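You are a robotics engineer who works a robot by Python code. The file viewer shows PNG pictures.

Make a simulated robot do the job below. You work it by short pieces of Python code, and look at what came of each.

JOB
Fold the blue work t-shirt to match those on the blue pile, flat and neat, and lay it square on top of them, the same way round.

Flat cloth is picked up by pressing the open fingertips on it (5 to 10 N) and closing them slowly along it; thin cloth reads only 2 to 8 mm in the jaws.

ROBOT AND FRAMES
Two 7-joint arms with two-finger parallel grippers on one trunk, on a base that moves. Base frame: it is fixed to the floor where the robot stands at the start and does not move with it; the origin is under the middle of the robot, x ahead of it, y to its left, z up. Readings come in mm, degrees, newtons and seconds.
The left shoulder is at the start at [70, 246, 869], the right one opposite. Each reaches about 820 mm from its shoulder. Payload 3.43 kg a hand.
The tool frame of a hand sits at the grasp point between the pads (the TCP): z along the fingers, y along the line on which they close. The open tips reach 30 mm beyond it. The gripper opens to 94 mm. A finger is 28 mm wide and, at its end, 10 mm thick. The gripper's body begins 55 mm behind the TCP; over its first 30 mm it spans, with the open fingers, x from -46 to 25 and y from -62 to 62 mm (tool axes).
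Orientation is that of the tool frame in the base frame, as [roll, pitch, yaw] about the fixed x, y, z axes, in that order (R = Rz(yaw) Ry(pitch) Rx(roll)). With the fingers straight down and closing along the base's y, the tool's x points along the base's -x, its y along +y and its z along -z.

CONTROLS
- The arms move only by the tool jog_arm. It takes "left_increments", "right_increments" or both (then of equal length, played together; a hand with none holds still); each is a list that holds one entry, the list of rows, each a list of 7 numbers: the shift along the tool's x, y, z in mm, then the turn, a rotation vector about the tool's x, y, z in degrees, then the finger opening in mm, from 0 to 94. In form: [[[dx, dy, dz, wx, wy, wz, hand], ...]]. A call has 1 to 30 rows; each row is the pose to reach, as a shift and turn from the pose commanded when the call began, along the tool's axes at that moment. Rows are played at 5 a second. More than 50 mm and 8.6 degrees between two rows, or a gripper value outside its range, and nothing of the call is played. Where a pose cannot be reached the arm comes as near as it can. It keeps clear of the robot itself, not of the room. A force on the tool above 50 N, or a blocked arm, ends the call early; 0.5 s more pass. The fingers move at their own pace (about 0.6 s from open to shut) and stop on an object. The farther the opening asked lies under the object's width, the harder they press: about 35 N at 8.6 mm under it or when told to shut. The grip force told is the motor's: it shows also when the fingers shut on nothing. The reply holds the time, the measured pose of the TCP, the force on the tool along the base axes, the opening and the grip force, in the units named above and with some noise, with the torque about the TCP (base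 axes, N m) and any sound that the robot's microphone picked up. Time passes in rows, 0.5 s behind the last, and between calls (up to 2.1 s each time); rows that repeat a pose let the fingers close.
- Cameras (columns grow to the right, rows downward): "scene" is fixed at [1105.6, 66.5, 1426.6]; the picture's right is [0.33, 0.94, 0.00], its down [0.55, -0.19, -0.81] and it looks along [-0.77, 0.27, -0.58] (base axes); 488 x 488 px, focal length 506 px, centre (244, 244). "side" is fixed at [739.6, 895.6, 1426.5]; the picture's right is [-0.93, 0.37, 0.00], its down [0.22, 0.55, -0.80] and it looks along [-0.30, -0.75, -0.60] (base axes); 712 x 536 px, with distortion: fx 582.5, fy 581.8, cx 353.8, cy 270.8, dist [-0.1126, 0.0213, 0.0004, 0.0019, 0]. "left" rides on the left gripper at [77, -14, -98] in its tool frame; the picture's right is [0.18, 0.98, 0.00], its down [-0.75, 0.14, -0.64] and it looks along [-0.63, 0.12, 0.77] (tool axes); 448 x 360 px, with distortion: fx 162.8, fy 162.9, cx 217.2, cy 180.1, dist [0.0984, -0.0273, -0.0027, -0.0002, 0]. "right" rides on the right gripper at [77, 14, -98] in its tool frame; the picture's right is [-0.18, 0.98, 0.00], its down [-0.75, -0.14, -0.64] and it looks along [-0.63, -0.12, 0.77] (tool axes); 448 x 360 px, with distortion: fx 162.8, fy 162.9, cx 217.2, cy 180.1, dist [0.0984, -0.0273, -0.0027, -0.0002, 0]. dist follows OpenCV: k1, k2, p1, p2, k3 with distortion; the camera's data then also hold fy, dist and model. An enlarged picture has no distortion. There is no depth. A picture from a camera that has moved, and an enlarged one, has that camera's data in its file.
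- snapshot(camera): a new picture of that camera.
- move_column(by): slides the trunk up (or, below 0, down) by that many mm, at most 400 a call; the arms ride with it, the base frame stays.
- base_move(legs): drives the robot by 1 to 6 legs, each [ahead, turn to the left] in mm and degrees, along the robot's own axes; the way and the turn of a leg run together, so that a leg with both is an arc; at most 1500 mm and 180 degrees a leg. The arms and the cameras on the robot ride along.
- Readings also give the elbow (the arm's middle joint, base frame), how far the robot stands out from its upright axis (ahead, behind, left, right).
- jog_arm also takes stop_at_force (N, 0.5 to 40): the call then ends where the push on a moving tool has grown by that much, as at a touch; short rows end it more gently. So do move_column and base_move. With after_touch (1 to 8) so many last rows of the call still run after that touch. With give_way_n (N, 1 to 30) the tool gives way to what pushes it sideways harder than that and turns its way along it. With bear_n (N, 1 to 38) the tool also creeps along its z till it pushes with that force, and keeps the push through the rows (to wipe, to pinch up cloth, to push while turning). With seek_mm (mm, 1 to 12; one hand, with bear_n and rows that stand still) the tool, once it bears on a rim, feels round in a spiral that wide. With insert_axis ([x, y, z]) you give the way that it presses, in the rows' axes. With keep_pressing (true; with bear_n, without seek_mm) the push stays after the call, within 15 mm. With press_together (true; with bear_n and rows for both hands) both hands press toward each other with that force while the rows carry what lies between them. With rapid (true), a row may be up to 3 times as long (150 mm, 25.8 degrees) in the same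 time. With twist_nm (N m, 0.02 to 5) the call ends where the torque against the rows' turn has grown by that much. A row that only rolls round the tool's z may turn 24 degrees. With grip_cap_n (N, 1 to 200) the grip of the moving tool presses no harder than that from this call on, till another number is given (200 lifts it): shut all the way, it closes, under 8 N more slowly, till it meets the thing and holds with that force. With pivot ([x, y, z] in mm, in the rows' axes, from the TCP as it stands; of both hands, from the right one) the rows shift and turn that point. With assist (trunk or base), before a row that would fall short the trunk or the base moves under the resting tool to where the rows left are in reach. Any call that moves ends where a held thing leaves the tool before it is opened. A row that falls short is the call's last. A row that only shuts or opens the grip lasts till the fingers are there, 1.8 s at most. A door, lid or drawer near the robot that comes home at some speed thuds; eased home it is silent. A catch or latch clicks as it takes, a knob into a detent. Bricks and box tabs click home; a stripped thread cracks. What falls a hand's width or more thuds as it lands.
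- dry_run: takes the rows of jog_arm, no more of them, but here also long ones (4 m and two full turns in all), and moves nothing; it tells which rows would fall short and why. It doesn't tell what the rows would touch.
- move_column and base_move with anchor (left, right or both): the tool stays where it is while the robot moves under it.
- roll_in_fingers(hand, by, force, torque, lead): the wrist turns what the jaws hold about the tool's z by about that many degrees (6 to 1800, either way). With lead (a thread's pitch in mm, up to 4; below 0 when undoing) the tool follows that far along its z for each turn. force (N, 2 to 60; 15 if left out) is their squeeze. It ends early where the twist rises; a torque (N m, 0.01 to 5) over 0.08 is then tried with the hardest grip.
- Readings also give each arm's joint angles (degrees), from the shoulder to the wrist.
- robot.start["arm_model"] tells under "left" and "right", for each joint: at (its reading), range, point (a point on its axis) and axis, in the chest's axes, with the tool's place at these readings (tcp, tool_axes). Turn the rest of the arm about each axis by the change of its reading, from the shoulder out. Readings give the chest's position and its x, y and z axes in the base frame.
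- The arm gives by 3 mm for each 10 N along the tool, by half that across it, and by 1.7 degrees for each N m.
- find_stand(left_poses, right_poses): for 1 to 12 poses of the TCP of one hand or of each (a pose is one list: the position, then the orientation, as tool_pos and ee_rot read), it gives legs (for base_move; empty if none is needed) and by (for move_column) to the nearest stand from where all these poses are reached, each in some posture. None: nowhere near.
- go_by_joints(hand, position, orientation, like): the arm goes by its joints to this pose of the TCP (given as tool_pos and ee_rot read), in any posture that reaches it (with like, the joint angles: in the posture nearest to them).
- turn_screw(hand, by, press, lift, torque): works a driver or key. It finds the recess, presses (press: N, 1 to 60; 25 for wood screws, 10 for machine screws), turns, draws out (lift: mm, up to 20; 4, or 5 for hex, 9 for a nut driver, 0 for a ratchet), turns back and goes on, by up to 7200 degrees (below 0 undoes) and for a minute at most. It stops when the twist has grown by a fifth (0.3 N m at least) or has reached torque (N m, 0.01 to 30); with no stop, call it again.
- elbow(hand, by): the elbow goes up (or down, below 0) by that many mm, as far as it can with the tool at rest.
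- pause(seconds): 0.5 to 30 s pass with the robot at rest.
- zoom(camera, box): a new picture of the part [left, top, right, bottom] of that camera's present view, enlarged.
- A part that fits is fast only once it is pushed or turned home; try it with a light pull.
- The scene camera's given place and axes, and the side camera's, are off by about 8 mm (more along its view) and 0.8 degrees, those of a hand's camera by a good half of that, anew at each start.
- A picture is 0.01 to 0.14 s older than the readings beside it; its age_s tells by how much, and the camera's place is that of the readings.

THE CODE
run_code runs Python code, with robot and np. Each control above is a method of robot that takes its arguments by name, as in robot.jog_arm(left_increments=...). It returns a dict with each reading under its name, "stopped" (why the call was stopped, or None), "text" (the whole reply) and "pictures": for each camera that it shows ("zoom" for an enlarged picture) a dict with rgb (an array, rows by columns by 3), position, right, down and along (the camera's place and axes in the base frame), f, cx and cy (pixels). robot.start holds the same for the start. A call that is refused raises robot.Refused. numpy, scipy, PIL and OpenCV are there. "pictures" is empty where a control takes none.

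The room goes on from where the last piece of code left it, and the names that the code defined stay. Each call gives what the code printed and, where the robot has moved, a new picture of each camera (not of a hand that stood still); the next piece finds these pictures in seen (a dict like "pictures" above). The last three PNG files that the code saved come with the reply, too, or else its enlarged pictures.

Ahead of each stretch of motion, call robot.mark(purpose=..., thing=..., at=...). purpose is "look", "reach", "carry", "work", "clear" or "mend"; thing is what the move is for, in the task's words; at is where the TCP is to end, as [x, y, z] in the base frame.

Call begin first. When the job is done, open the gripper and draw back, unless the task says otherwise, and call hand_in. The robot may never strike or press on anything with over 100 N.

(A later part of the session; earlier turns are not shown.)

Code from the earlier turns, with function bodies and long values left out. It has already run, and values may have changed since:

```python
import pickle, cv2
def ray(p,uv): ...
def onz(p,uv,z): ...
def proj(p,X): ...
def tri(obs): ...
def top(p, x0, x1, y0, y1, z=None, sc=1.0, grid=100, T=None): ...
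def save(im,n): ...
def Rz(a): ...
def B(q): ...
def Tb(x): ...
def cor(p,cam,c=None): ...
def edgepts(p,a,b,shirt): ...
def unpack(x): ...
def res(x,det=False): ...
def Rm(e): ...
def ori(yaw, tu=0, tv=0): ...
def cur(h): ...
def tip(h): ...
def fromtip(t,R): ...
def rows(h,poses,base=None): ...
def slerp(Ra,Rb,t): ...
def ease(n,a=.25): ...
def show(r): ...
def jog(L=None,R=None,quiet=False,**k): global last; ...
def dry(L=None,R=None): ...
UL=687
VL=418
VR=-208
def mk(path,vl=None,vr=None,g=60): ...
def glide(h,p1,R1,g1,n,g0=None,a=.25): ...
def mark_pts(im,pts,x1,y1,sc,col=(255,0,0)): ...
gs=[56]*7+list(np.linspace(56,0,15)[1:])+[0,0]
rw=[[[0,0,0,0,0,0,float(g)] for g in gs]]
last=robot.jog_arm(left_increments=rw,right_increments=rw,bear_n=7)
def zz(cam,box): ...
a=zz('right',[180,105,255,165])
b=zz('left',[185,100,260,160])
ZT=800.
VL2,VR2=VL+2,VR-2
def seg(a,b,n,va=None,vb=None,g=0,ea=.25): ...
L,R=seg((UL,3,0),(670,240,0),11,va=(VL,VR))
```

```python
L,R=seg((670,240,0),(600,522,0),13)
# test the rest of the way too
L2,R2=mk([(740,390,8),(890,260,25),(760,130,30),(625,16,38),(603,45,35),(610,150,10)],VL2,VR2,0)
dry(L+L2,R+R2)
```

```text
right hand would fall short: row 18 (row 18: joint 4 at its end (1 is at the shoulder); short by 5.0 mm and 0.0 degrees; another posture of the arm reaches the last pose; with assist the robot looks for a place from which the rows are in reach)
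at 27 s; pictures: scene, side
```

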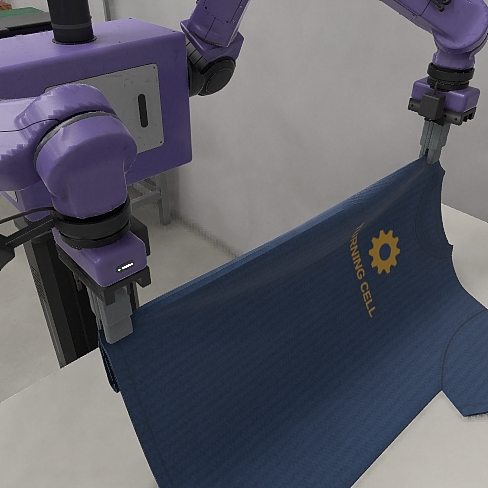

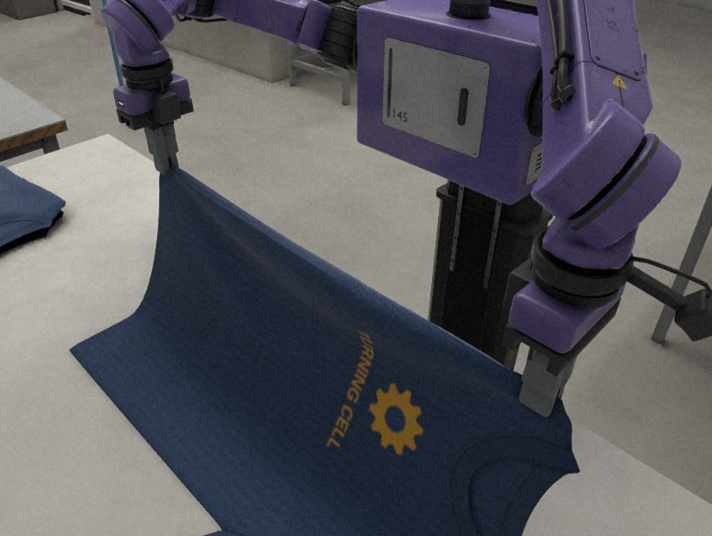

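```python
jog(L,R)
```

```text
left tip [ 600.4  419.7 1322.4] F [-0.5 -1.2 -0.6] gap 4.0 grip 35.0 q [169.0, -4.2, -37.4, 68.8, 59.0, -132.5, -75.6] elbow [ 336.  246. 1429.]
right tip [ 601.  -209.5 1321.5] F [ 0.5  1.2 -0.9] gap 4.3 grip 8.5 q [159.4, 34.6, 59.3, 79.0, 26.1, -154.1, 15.8] elbow [ 366. -386. 1380.]
t 30.4 stopped None chest [ 190.    2. 1149.] 0.5800000000000018
left joints allow a turn about the tool's z of: [90.0, -250.0]
right joints allow a turn about the tool's z of: [170.0, -200.0]
at 30 s; pictures: scene, right, left, side
```

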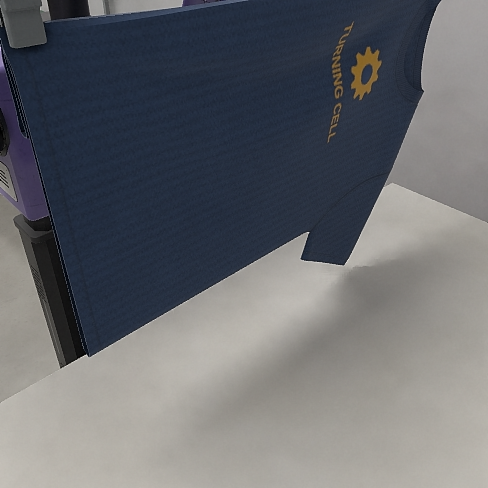

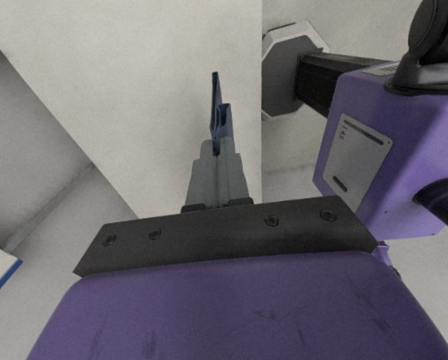

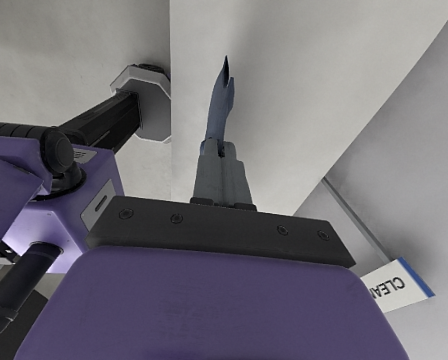

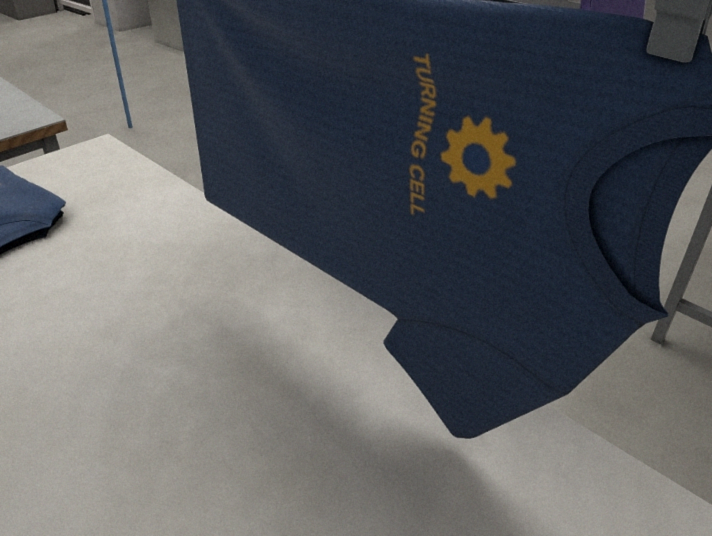

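```python
sc_,sd_=cor(seen['scene'],'scene'),cor(seen['side'],'side')
for k,(a,b) in dict(hem=((89.5,356),(206,199)),armpit=((309,232),(398,319)),cuff=((301,259.5),(384,343)),tip=((345,265),(465,438)),gear=((365.5,73),(477,158)),neck=((423,91),(667,316))).items():
    X,e=tri([(sc_,a),(sd_,b)]); print(k,Tb(X)-[0,0,ZT],e)
a=zz('scene',[290,200,390,300]); b=zz('side',[370,300,570,450])
print(Tb(tri([(sc_,(345,265)),(sd_,(460,437))])[0]))
save(a['rgb'],'a.png'); save(b['rgb'],'b.png')
```

```text
hem [ 603.4 -219.6  152.8] [array([-0.1, -0.2]), array([-0.1,  0.1])]
armpit [598.6 197.5 146.3] [array([0., 0.]), array([ 0., -0.])]
cuff [601.7 179.6  96.9] [array([0.3, 0.5]), array([ 0.4, -0.7])]
tip [599.3 316.6  16.3] [array([-1. , -1.5]), array([-1.5,  2.3])]
gear [608.1 286.  398.1] [array([0.4, 1.5]), array([ 1. , -2.4])]
neck [605.  478.7 326.8] [array([0.3, 0.9]), array([ 1. , -1.9])]
[603.2 312.1 819.6]
at 32 s; pictures: a.png, b.png
```

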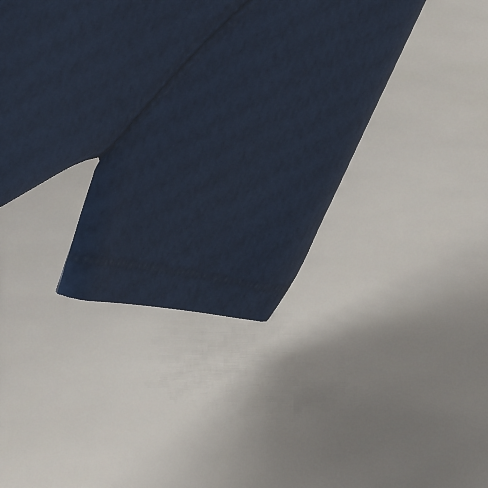

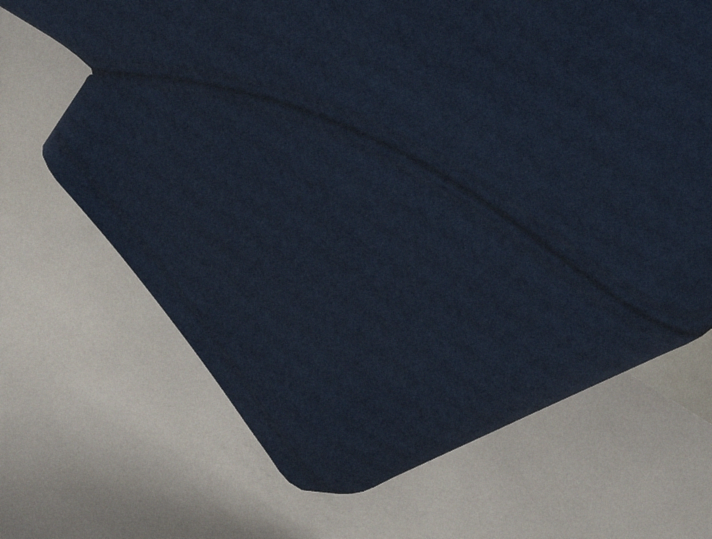

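```python
robot.mark(purpose='work',thing='blue work t-shirt: lay its far side and sleeve flat on the table',at=B([895,VL,ZT+300]).tolist())
from scipy.interpolate import PchipInterpolator
def curve(keys,n,ea=.15,g=0,vl=None,vr=None):
    keys=np.array(keys,float); s_=np.r_[0,np.cumsum(np.hypot(*np.diff(keys[:,:2],axis=0).T))]
    f=PchipInterpolator(s_,keys); P=f(ease(n,ea)*s_[-1])
    return mk([tuple(p) for p in P],VL2 if vl is None else vl,VR2 if vr is None else vr,g)
L,R=curve([(600,522,0),(622,503,1),(700,440,6),(790,372,14),(905,275,25)],22)
L2,R2=mk([(835,229,26),(730,125,30),(615,16,34),(598,42,30),(610,150,5)],VL2,VR2,0)
dry(L+L2,R+R2)
```

```text
every row is in reach
at 32 s; pictures: scene, side
```

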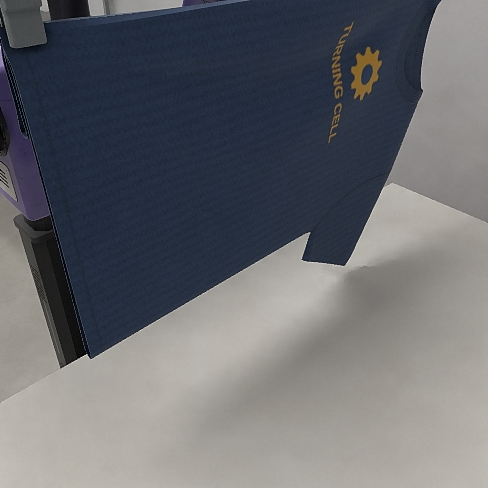

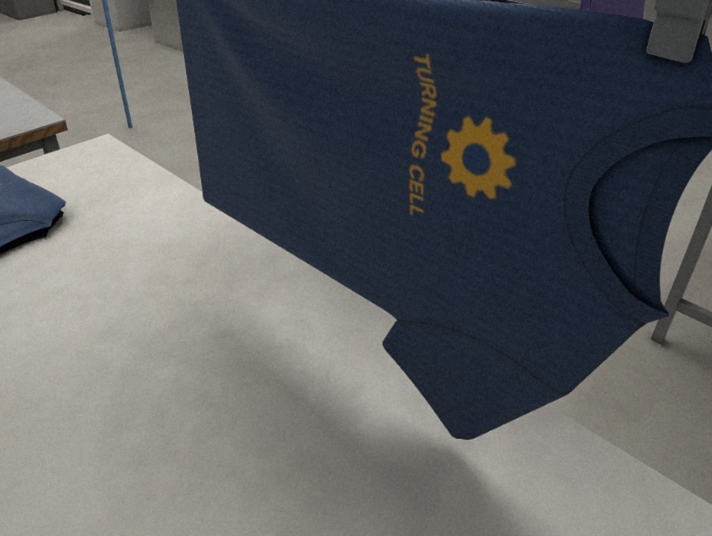

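```python
jog(L,R)
```

```text
left tip [ 904.9  421.  1074.5] F [-0.8 -1.4 -1.3] gap 4.0 grip 34.8 q [124.9, 2.2, -34.3, 48.6, 59.2, -70.8, -102.2] elbow [ 508.  279. 1295.]
right tip [ 905.2 -209.8 1076. ] F [ 1.4  1.5 -0.7] gap 4.1 grip 8.1 q [104.8, 30.4, 86.6, 62.2, -65.9, -94.1, -28.7] elbow [ 520. -362. 1215.]
t 36.8 stopped None chest [ 190.    2. 1150.] 0.5800000000000018
left joints allow a turn about the tool's z of: [70.0, -270.0]
right joints allow a turn about the tool's z of: [210.0, -140.0]
at 37 s; pictures: scene, right, left, side
```

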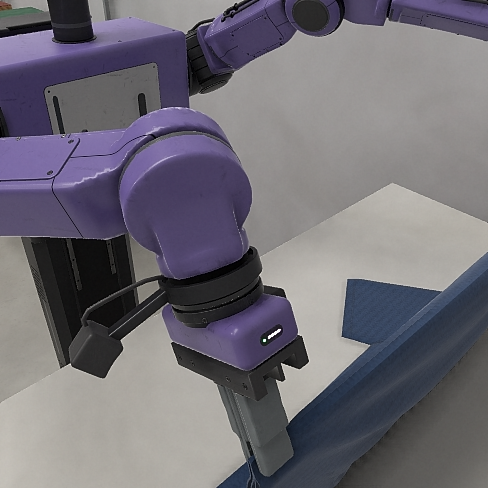

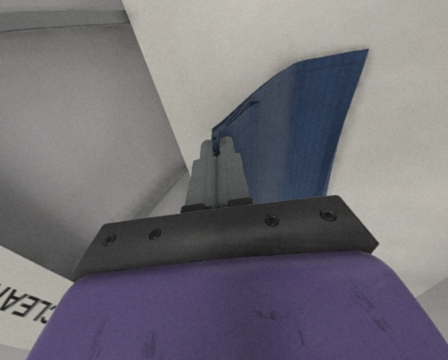

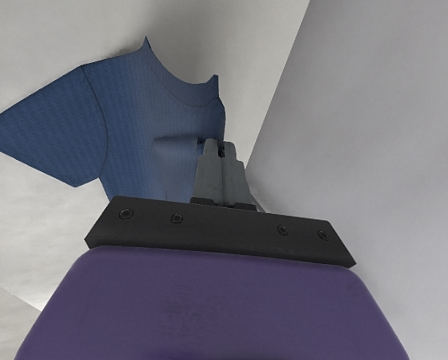

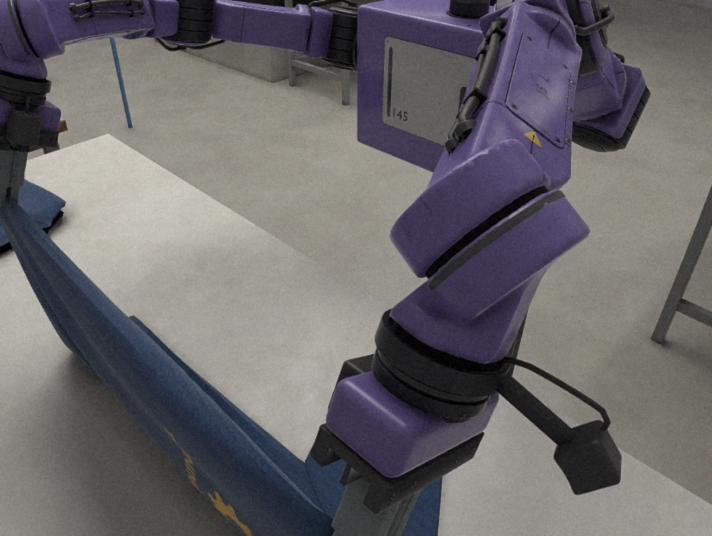

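```python
a=zz('left',[0,20,240,212]); b=zz('right',[190,30,390,200])
save(cv2.resize(np.hstack([a['rgb'],b['rgb'][:a['rgb'].shape[0]]]) if b['rgb'].shape[0]>=a['rgb'].shape[0] else a['rgb'],None,fx=2,fy=2,interpolation=cv2.INTER_CUBIC),'z.png')
ims=[top(cor(seen[k],k),560,940,-300,520,z=ZT+2,sc=1.1,grid=50,T=B) for k in ['left','right','scene','side']]
save(np.vstack([np.hstack(ims[:2]),np.hstack(ims[2:])]),'top.png')
```

```text
at 38 s; pictures: z.png, top.png
```

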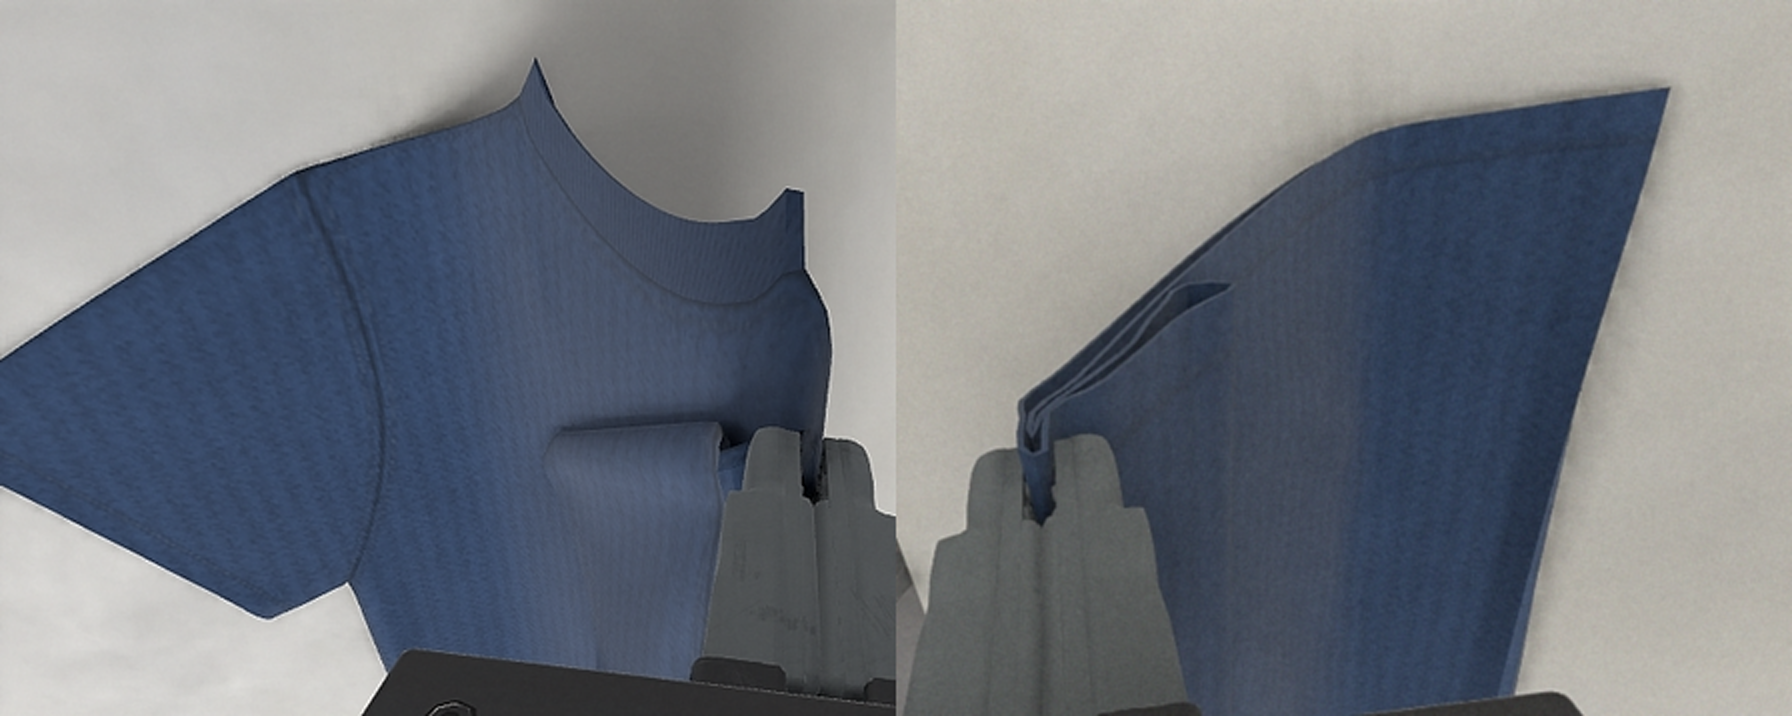

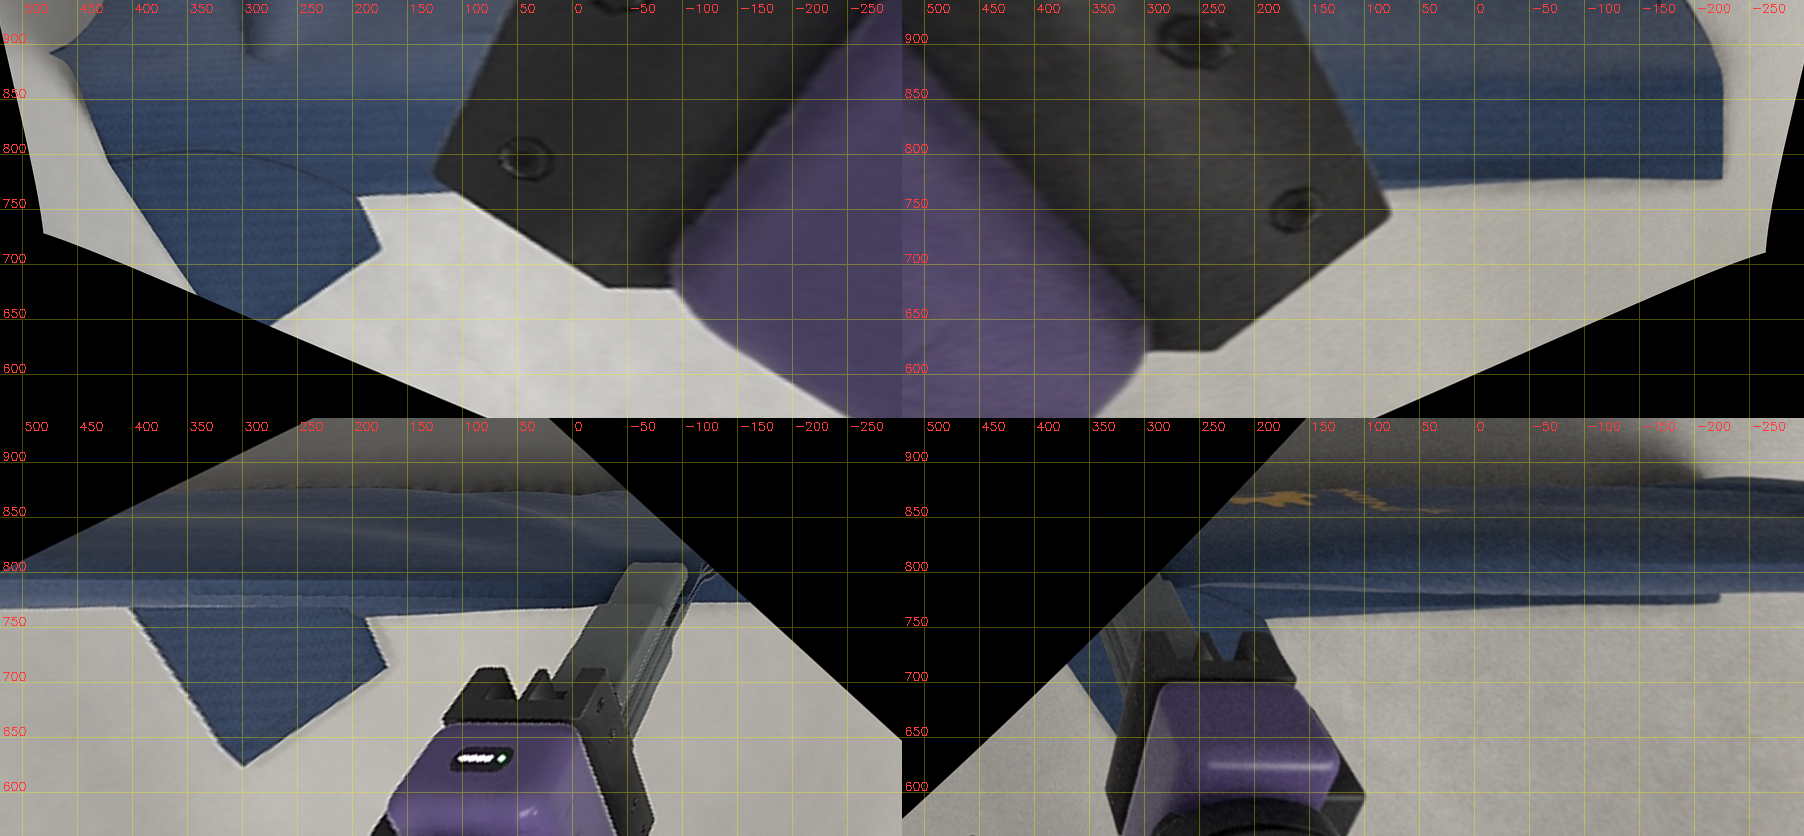

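```python
robot.mark(purpose='work',thing='blue work t-shirt: fold the front panel back over both sides',at=B([592,VL,ZT+39]).tolist())
L,_=curve([(905,275,25),(872,256,26),(840,230,27),(725,128,31),(640,45,34),(609,15,35)],24)
_,R=curve([(905,275,25),(880,256,26),(856,230,27),(743,128,31),(658,45,34),(627,15,35)],24)
dry(L,R)
```

```text
every row is in reach
at 38 s; pictures: scene, side
```

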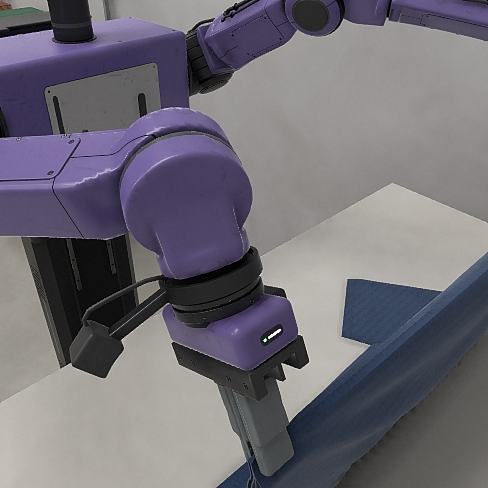

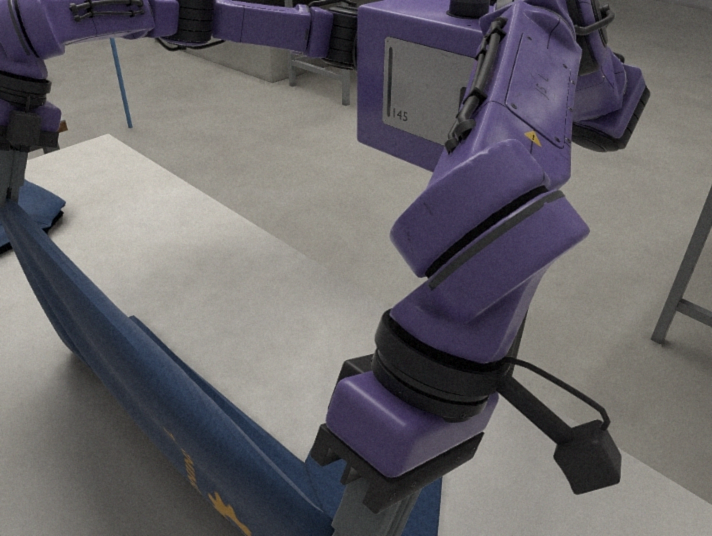

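```python
L,_=curve([(905,275,25),(872,256,26),(840,230,27),(725,128,31)],14)
_,R=curve([(905,275,25),(880,256,26),(856,230,27),(743,128,31)],14)
jog(L,R)
a=zz('left',[130,50,330,210]); b=zz('right',[110,50,310,210])
save(cv2.resize(np.hstack([a['rgb'],b['rgb']]),None,fx=2,fy=2,interpolation=cv2.INTER_CUBIC),'z.png')
```

```text
left tip [725.2 419.1 928.1] F [-0.3 -1.  -1.1] gap 4.0 grip 35.0 q [150.7, 14.8, -20.7, 113.4, 65.0, -14.3, -170.8] elbow [ 418.  335. 1377.]
right tip [ 743.3 -210.4  927. ] F [ 1.4  2.1 -0.6] gap 4.1 grip 8.1 q [96.6, 60.1, 77.1, 118.9, -96.4, -79.9, -1.0] elbow [ 433. -478. 1162.]
t 41.0 stopped None chest [ 191.    2. 1149.] 0.5800000000000018
left joints allow a turn about the tool's z of: [130.0, -350.0]
right joints allow a turn about the tool's z of: [170.0, -170.0]
at 41 s; pictures: scene, right, left, side, z.png
```

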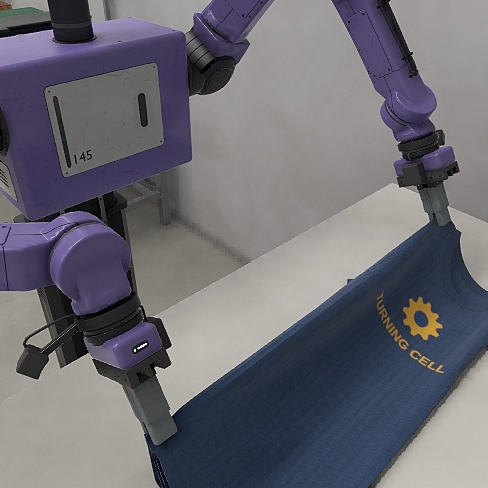

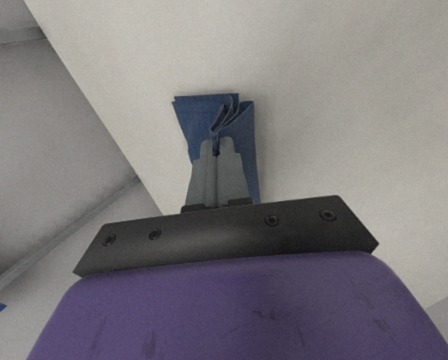

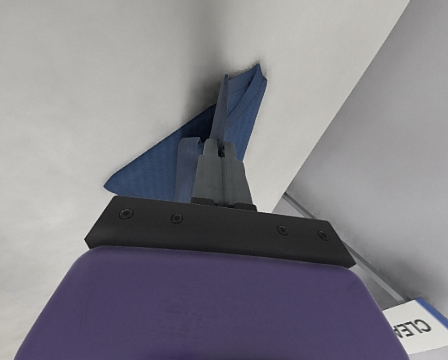

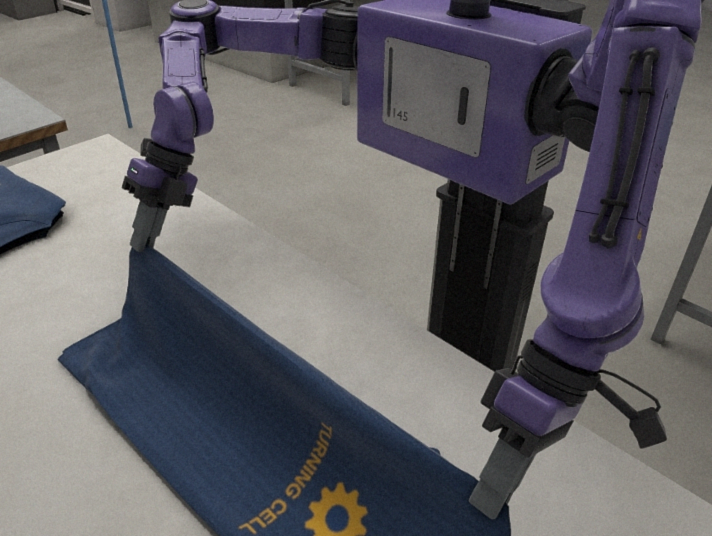

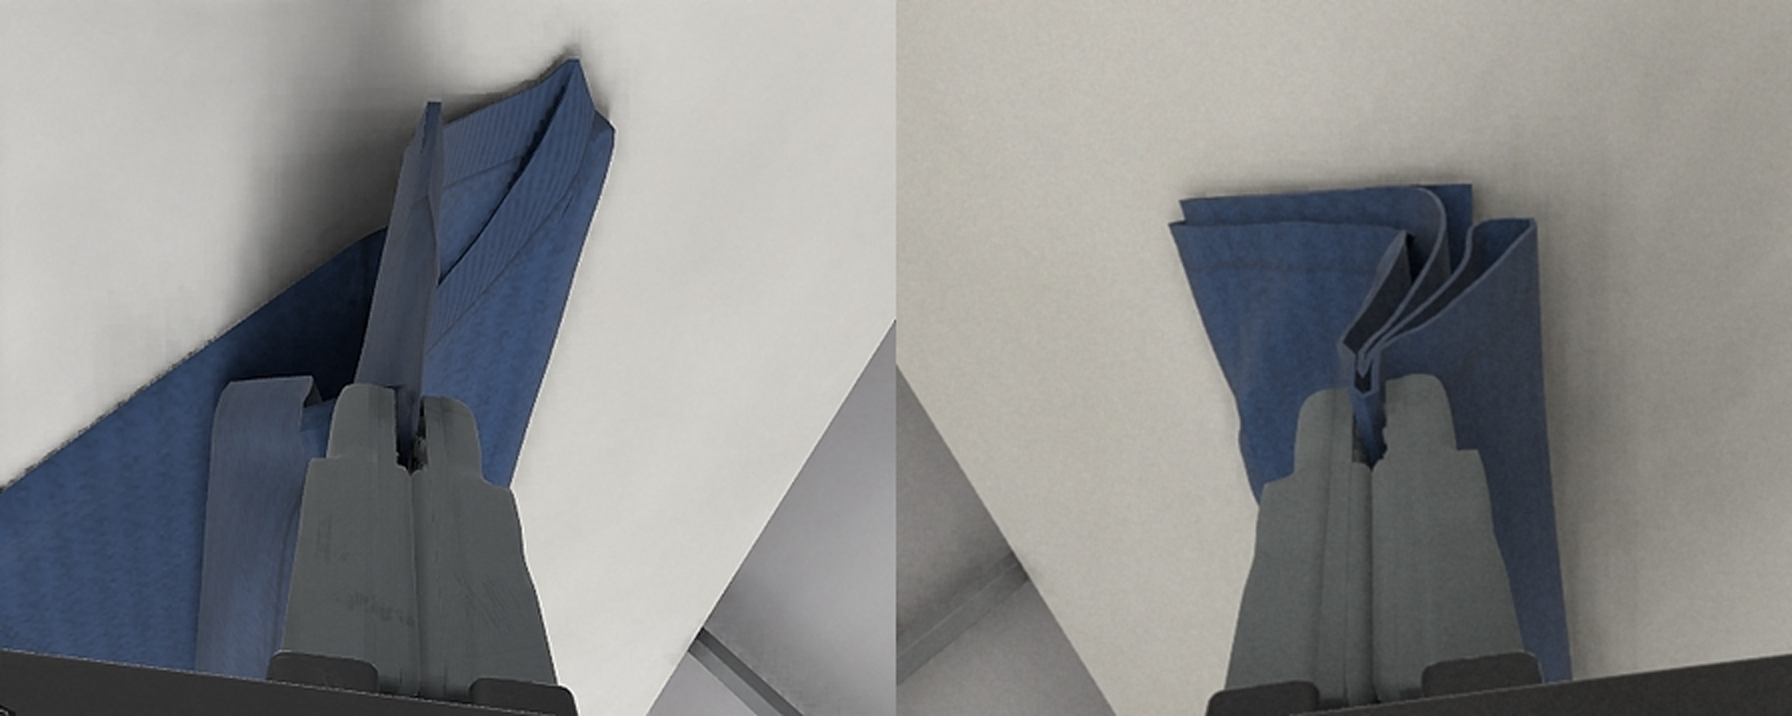

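```python
ims=[top(cor(seen[k],k),560,960,-300,520,z=ZT+5,sc=1.1,grid=50,T=B) for k in ['left','right','scene','side']]
save(np.vstack([np.hstack(ims[:2]),np.hstack(ims[2:])]),'top.png')
for tl in (35,31,25,20):
    L,_=curve([(725,128,31),(640,45,(31+tl)/2),(609,15,tl)],11)
    _,R=curve([(743,128,31),(658,45,(31+tl)/2),(627,15,tl)],11)
    print(tl,end=' '); dry(L,R)
```

```text
35 every row is in reach
31 every row is in reach
25 every row is in reach
20 every row is in reach
at 42 s; pictures: scene, side, top.png
```

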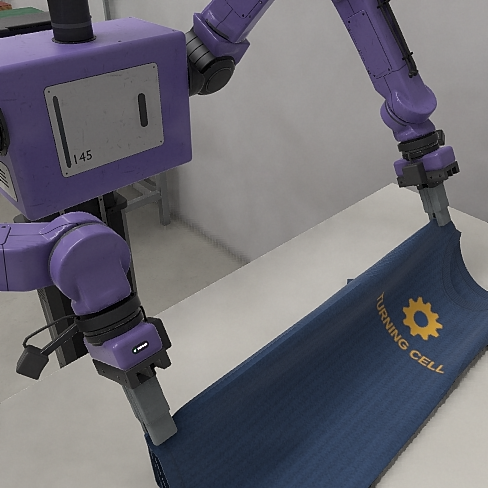

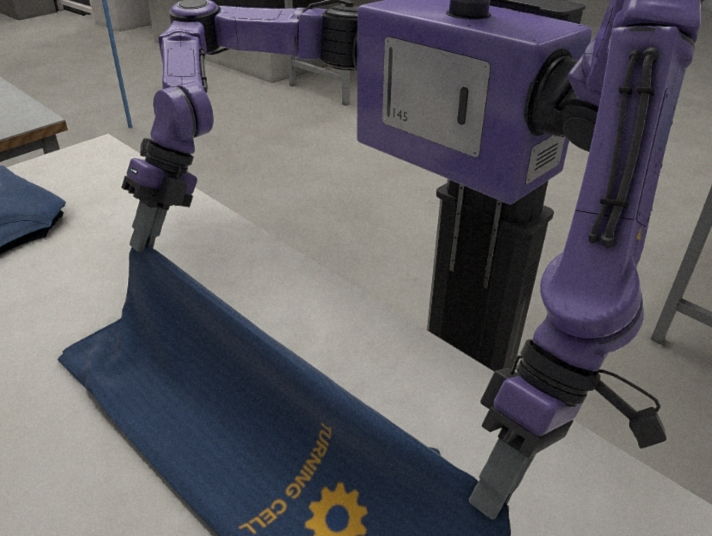

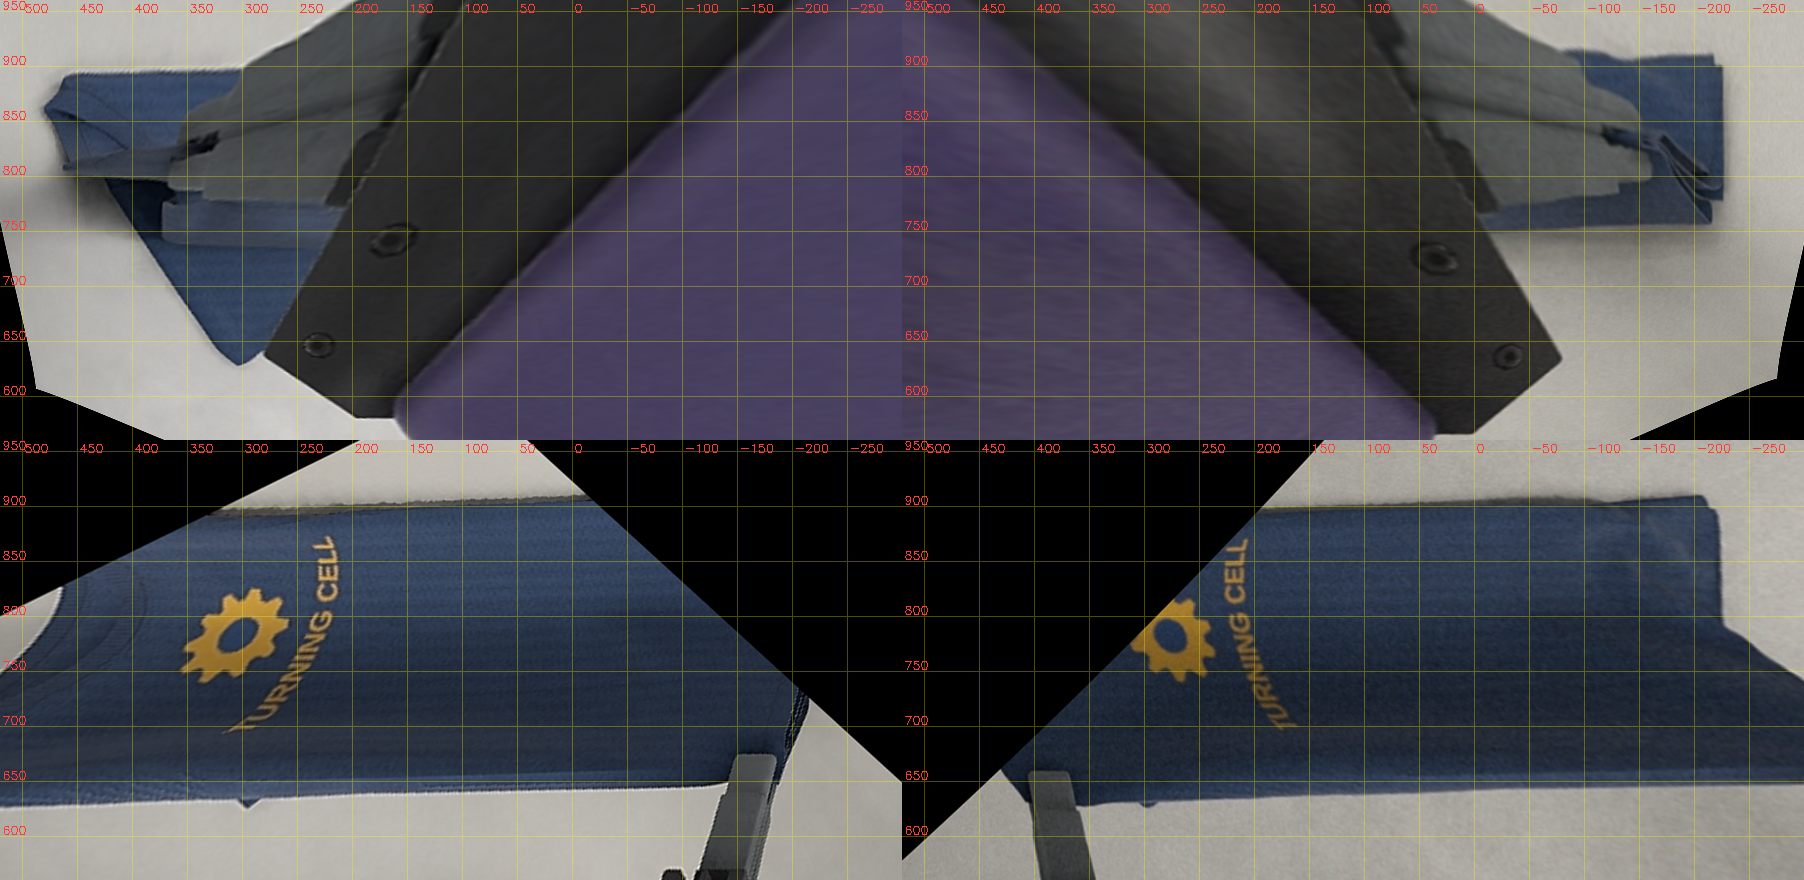

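```python
L,_=curve([(725,128,31),(675,92,31),(635,52,32),(609,15,33)],12)
_,R=curve([(743,128,31),(692,92,31),(651,52,32),(625,15,33)],12)
t=robot.dry_run(left_increments=rows('left',L),right_increments=rows('right',R))['text']; print(t)
if t.startswith('every'):
    jog(L,R)
    PS={k:robot.snapshot(camera=k)['pictures'][k] for k in ['left','right','scene','side']}
    ims=[top(cor(PS[k],k),540,940,-300,520,z=ZT+6,sc=1.1,grid=50,T=B) for k in ['left','right','scene','side']]
    save(np.vstack([np.hstack(ims[:2]),np.hstack(ims[2:])]),'top.png')
```

```text
every row is in reach
left tip [608.8 419.5 814.4] F [-0.3 -1.2 -1. ] gap 4.0 grip 35.0 q [157.7, 52.1, -27.9, 129.1, -4.0, 21.2, -154.1] elbow [ 344.  487. 1294.]
right tip [ 625.7 -209.3  815.4] F [1.7 1.9 0.1] gap 4.1 grip 8.9 q [82.6, 68.8, 65.2, 136.9, -129.9, -76.7, 18.9] elbow [ 391. -502. 1121.]
t 44.5 stopped None chest [ 190.    2. 1150.] 0.5800000000000018
left joints allow a turn about the tool's z of: [110.0, -360.0]
right joints allow a turn about the tool's z of: [160.0, -270.0]
at 44 s; pictures: scene, right, left, side, top.png
```

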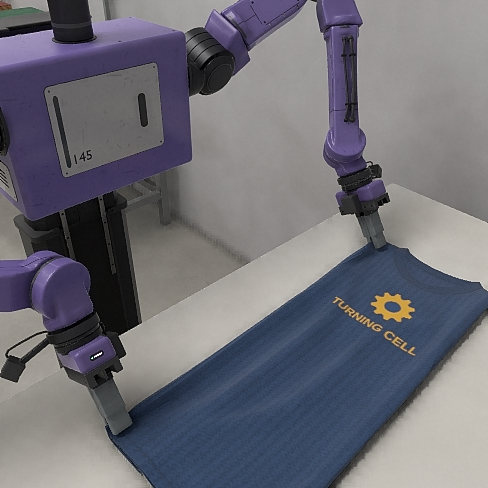

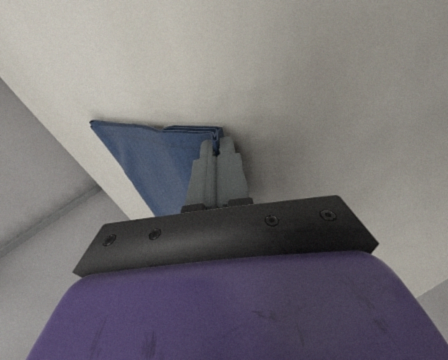

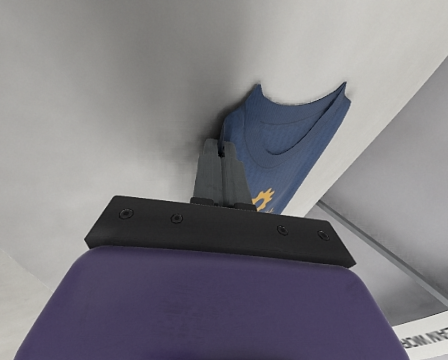

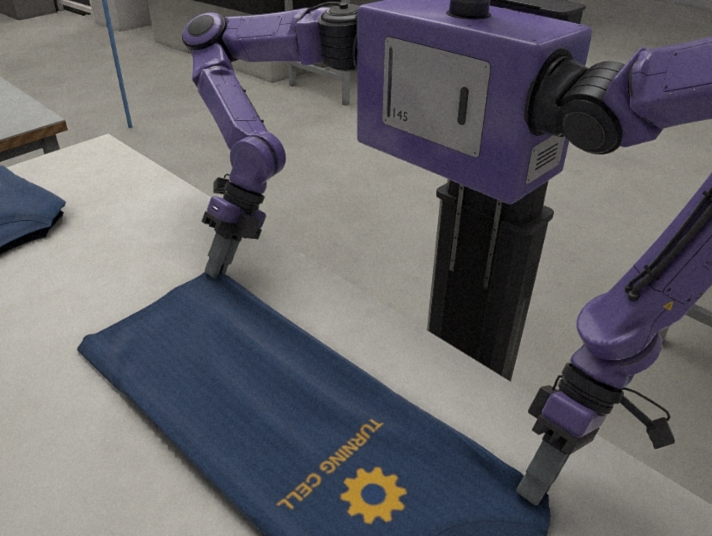

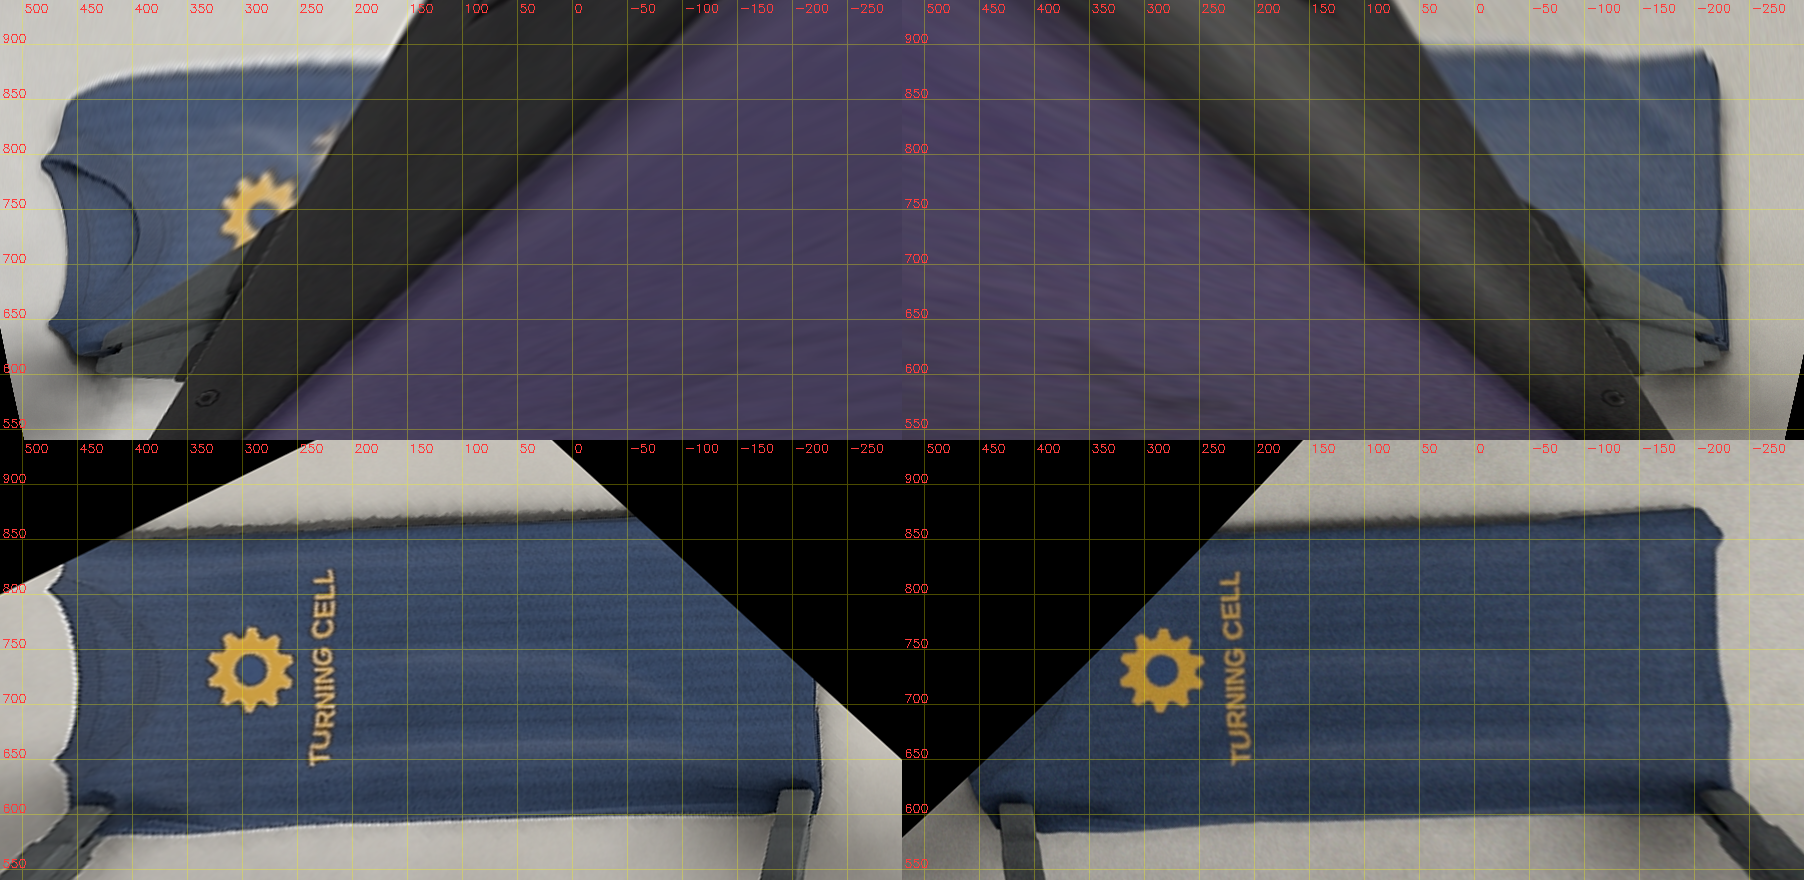

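```python
X,e=tri([(cor(PS['scene'],'scene'),(393,307)),(cor(PS['side'],'side'),(373,494))]); print('gear',Tb(X),e)
L,_=curve([(609,15,33),(600,16,31),(593,13,29)],4)
_,R=curve([(625,15,33),(617,16,31),(611,13,29)],4)
L2,_=mk([(582,36,24),(590,100,5)],VL2,VR2,20); _,R2=mk([(600,36,24),(608,100,5)],VL2,VR2,20)
t=robot.dry_run(left_increments=rows('left',L+L2),right_increments=rows('right',R+R2))['text']; print(t)
if t.startswith('every'):
    jog(L,R)
    PS={k:robot.snapshot(camera=k)['pictures'][k] for k in ['left','right','scene','side']}
    ims=[top(cor(PS[k],k),540,940,-300,520,z=ZT+10,sc=1.6,grid=50,T=B) for k in ['scene','side']]
    save(np.vstack(ims),'top.png')
```

```text
gear [734.3 286.5 811.5] [array([-0.5, -0.5]), array([-0.6,  0.8])]
every row is in reach
left tip [593.3 420.7 812.6] F [-0.1 -1.4 -1. ] gap 4.0 grip 35.0 q [154.9, 45.3, -28.1, 130.1, -8.6, 18.2, -142.7] elbow [ 362.  465. 1314.]
right tip [ 611.  -209.6  812.9] F [1.8 1.2 0.4] gap 4.3 grip 8.7 q [83.7, 68.9, 65.2, 137.7, -123.5, -78.4, 17.5] elbow [ 391. -503. 1123.]
t 45.9 stopped None chest [ 190.    2. 1149.] 0.5800000000000018
left joints allow a turn about the tool's z of: [110.0, -360.0]
right joints allow a turn about the tool's z of: [160.0, -270.0]
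at 46 s; pictures: scene, right, left, side, top.png
```

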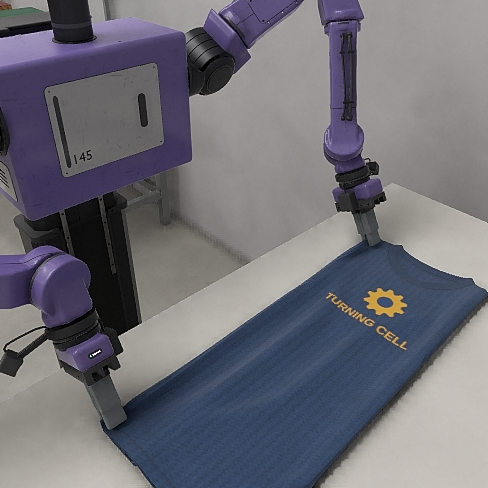

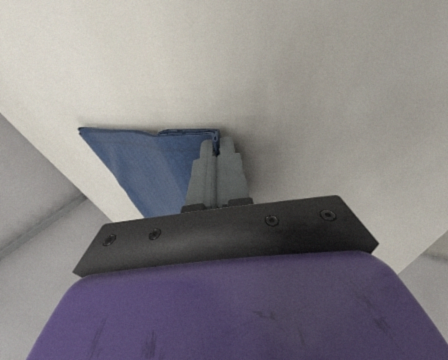

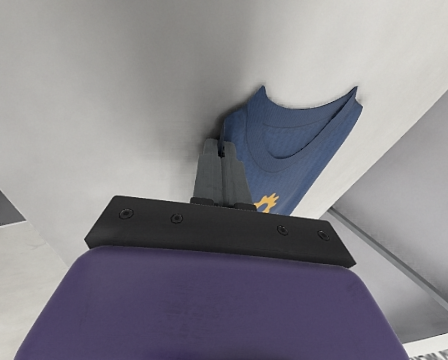

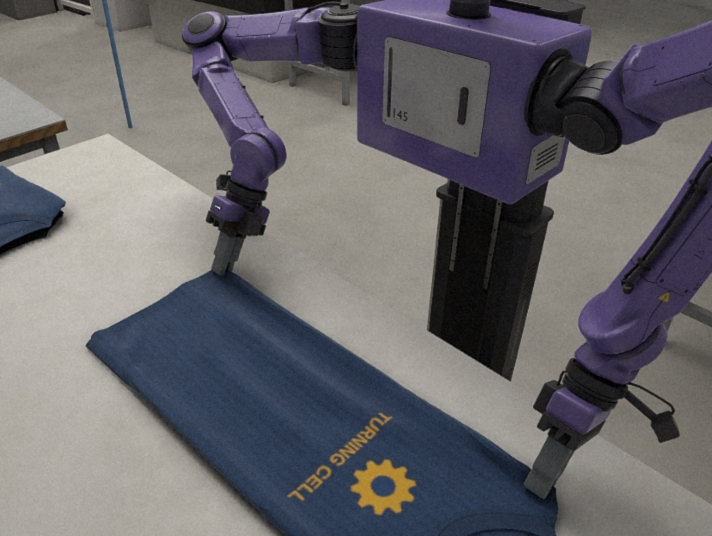

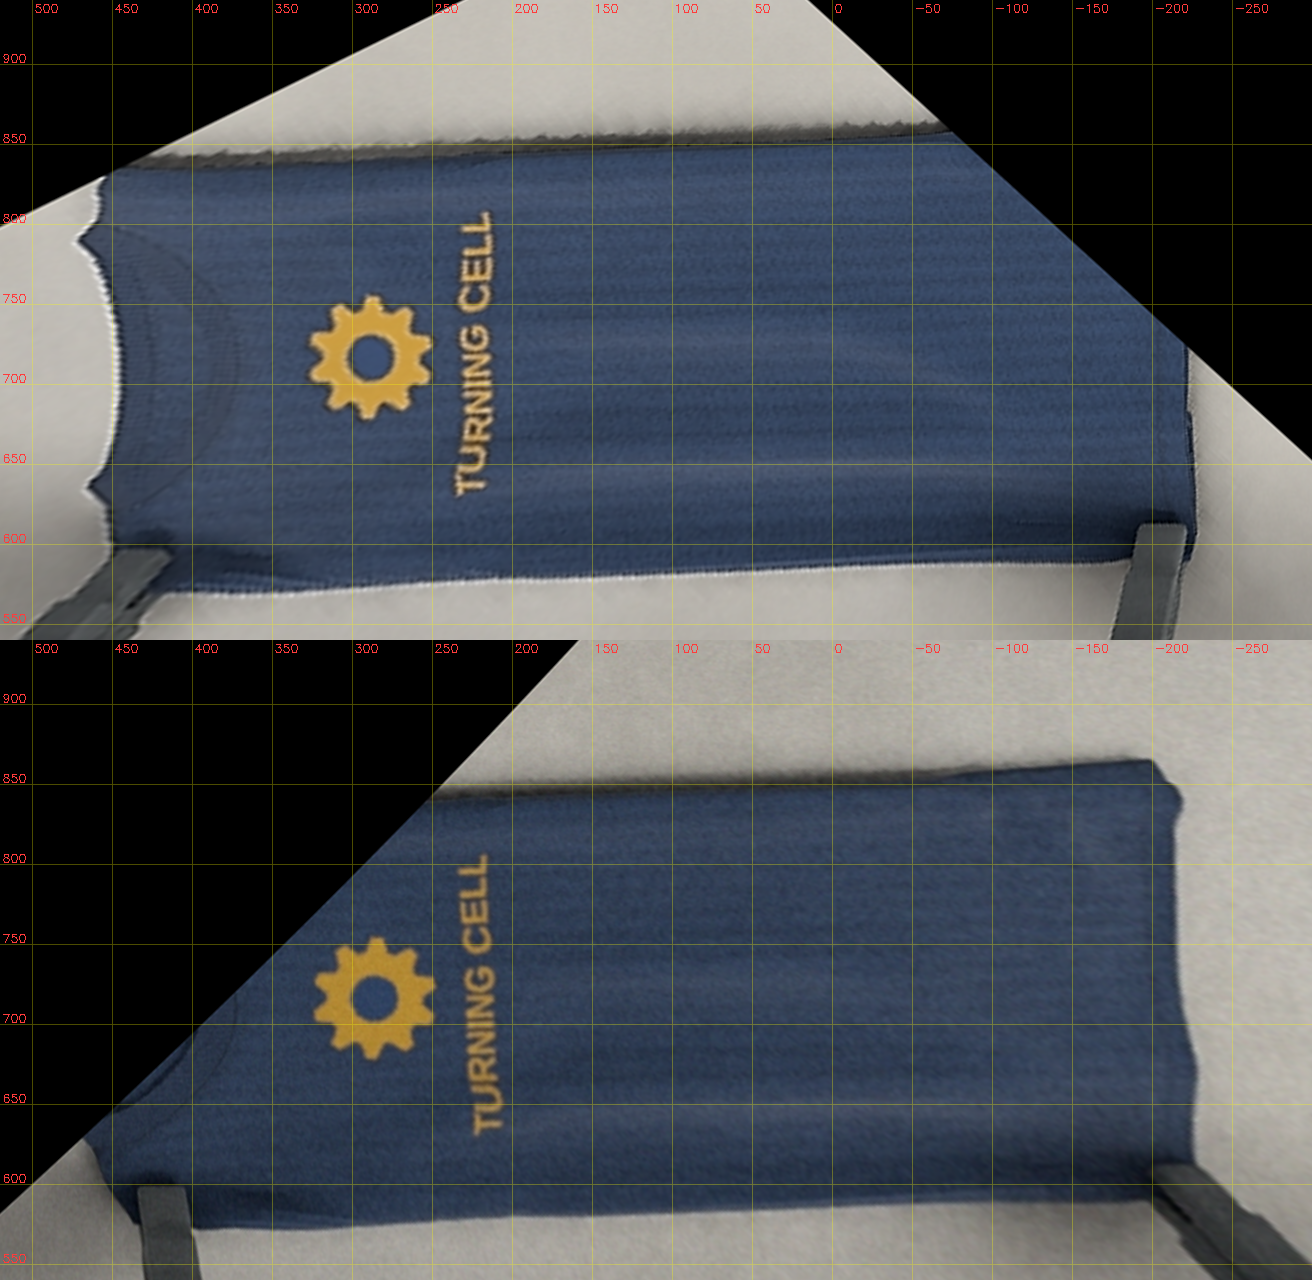

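```python
ca=zz('scene',[0,170,170,380]); cb=zz('side',[400,160,600,400])
print(ca['rgb'].shape,cb['rgb'].shape)
save(cv2.resize(ca['rgb'],None,fx=2,fy=2,interpolation=cv2.INTER_CUBIC)**1,'a.png'); 
g=(255*(cb['rgb']/255.)**.55).astype(np.uint8); save(cv2.resize(g,None,fx=2,fy=2,interpolation=cv2.INTER_CUBIC),'b.png')
g=(255*(ca['rgb']/255.)**.55).astype(np.uint8); save(cv2.resize(g,None,fx=2,fy=2,interpolation=cv2.INTER_CUBIC),'a.png')
```

```text
(488, 488, 3) (539, 712, 3)
at 46 s; pictures: b.png, a.png
```

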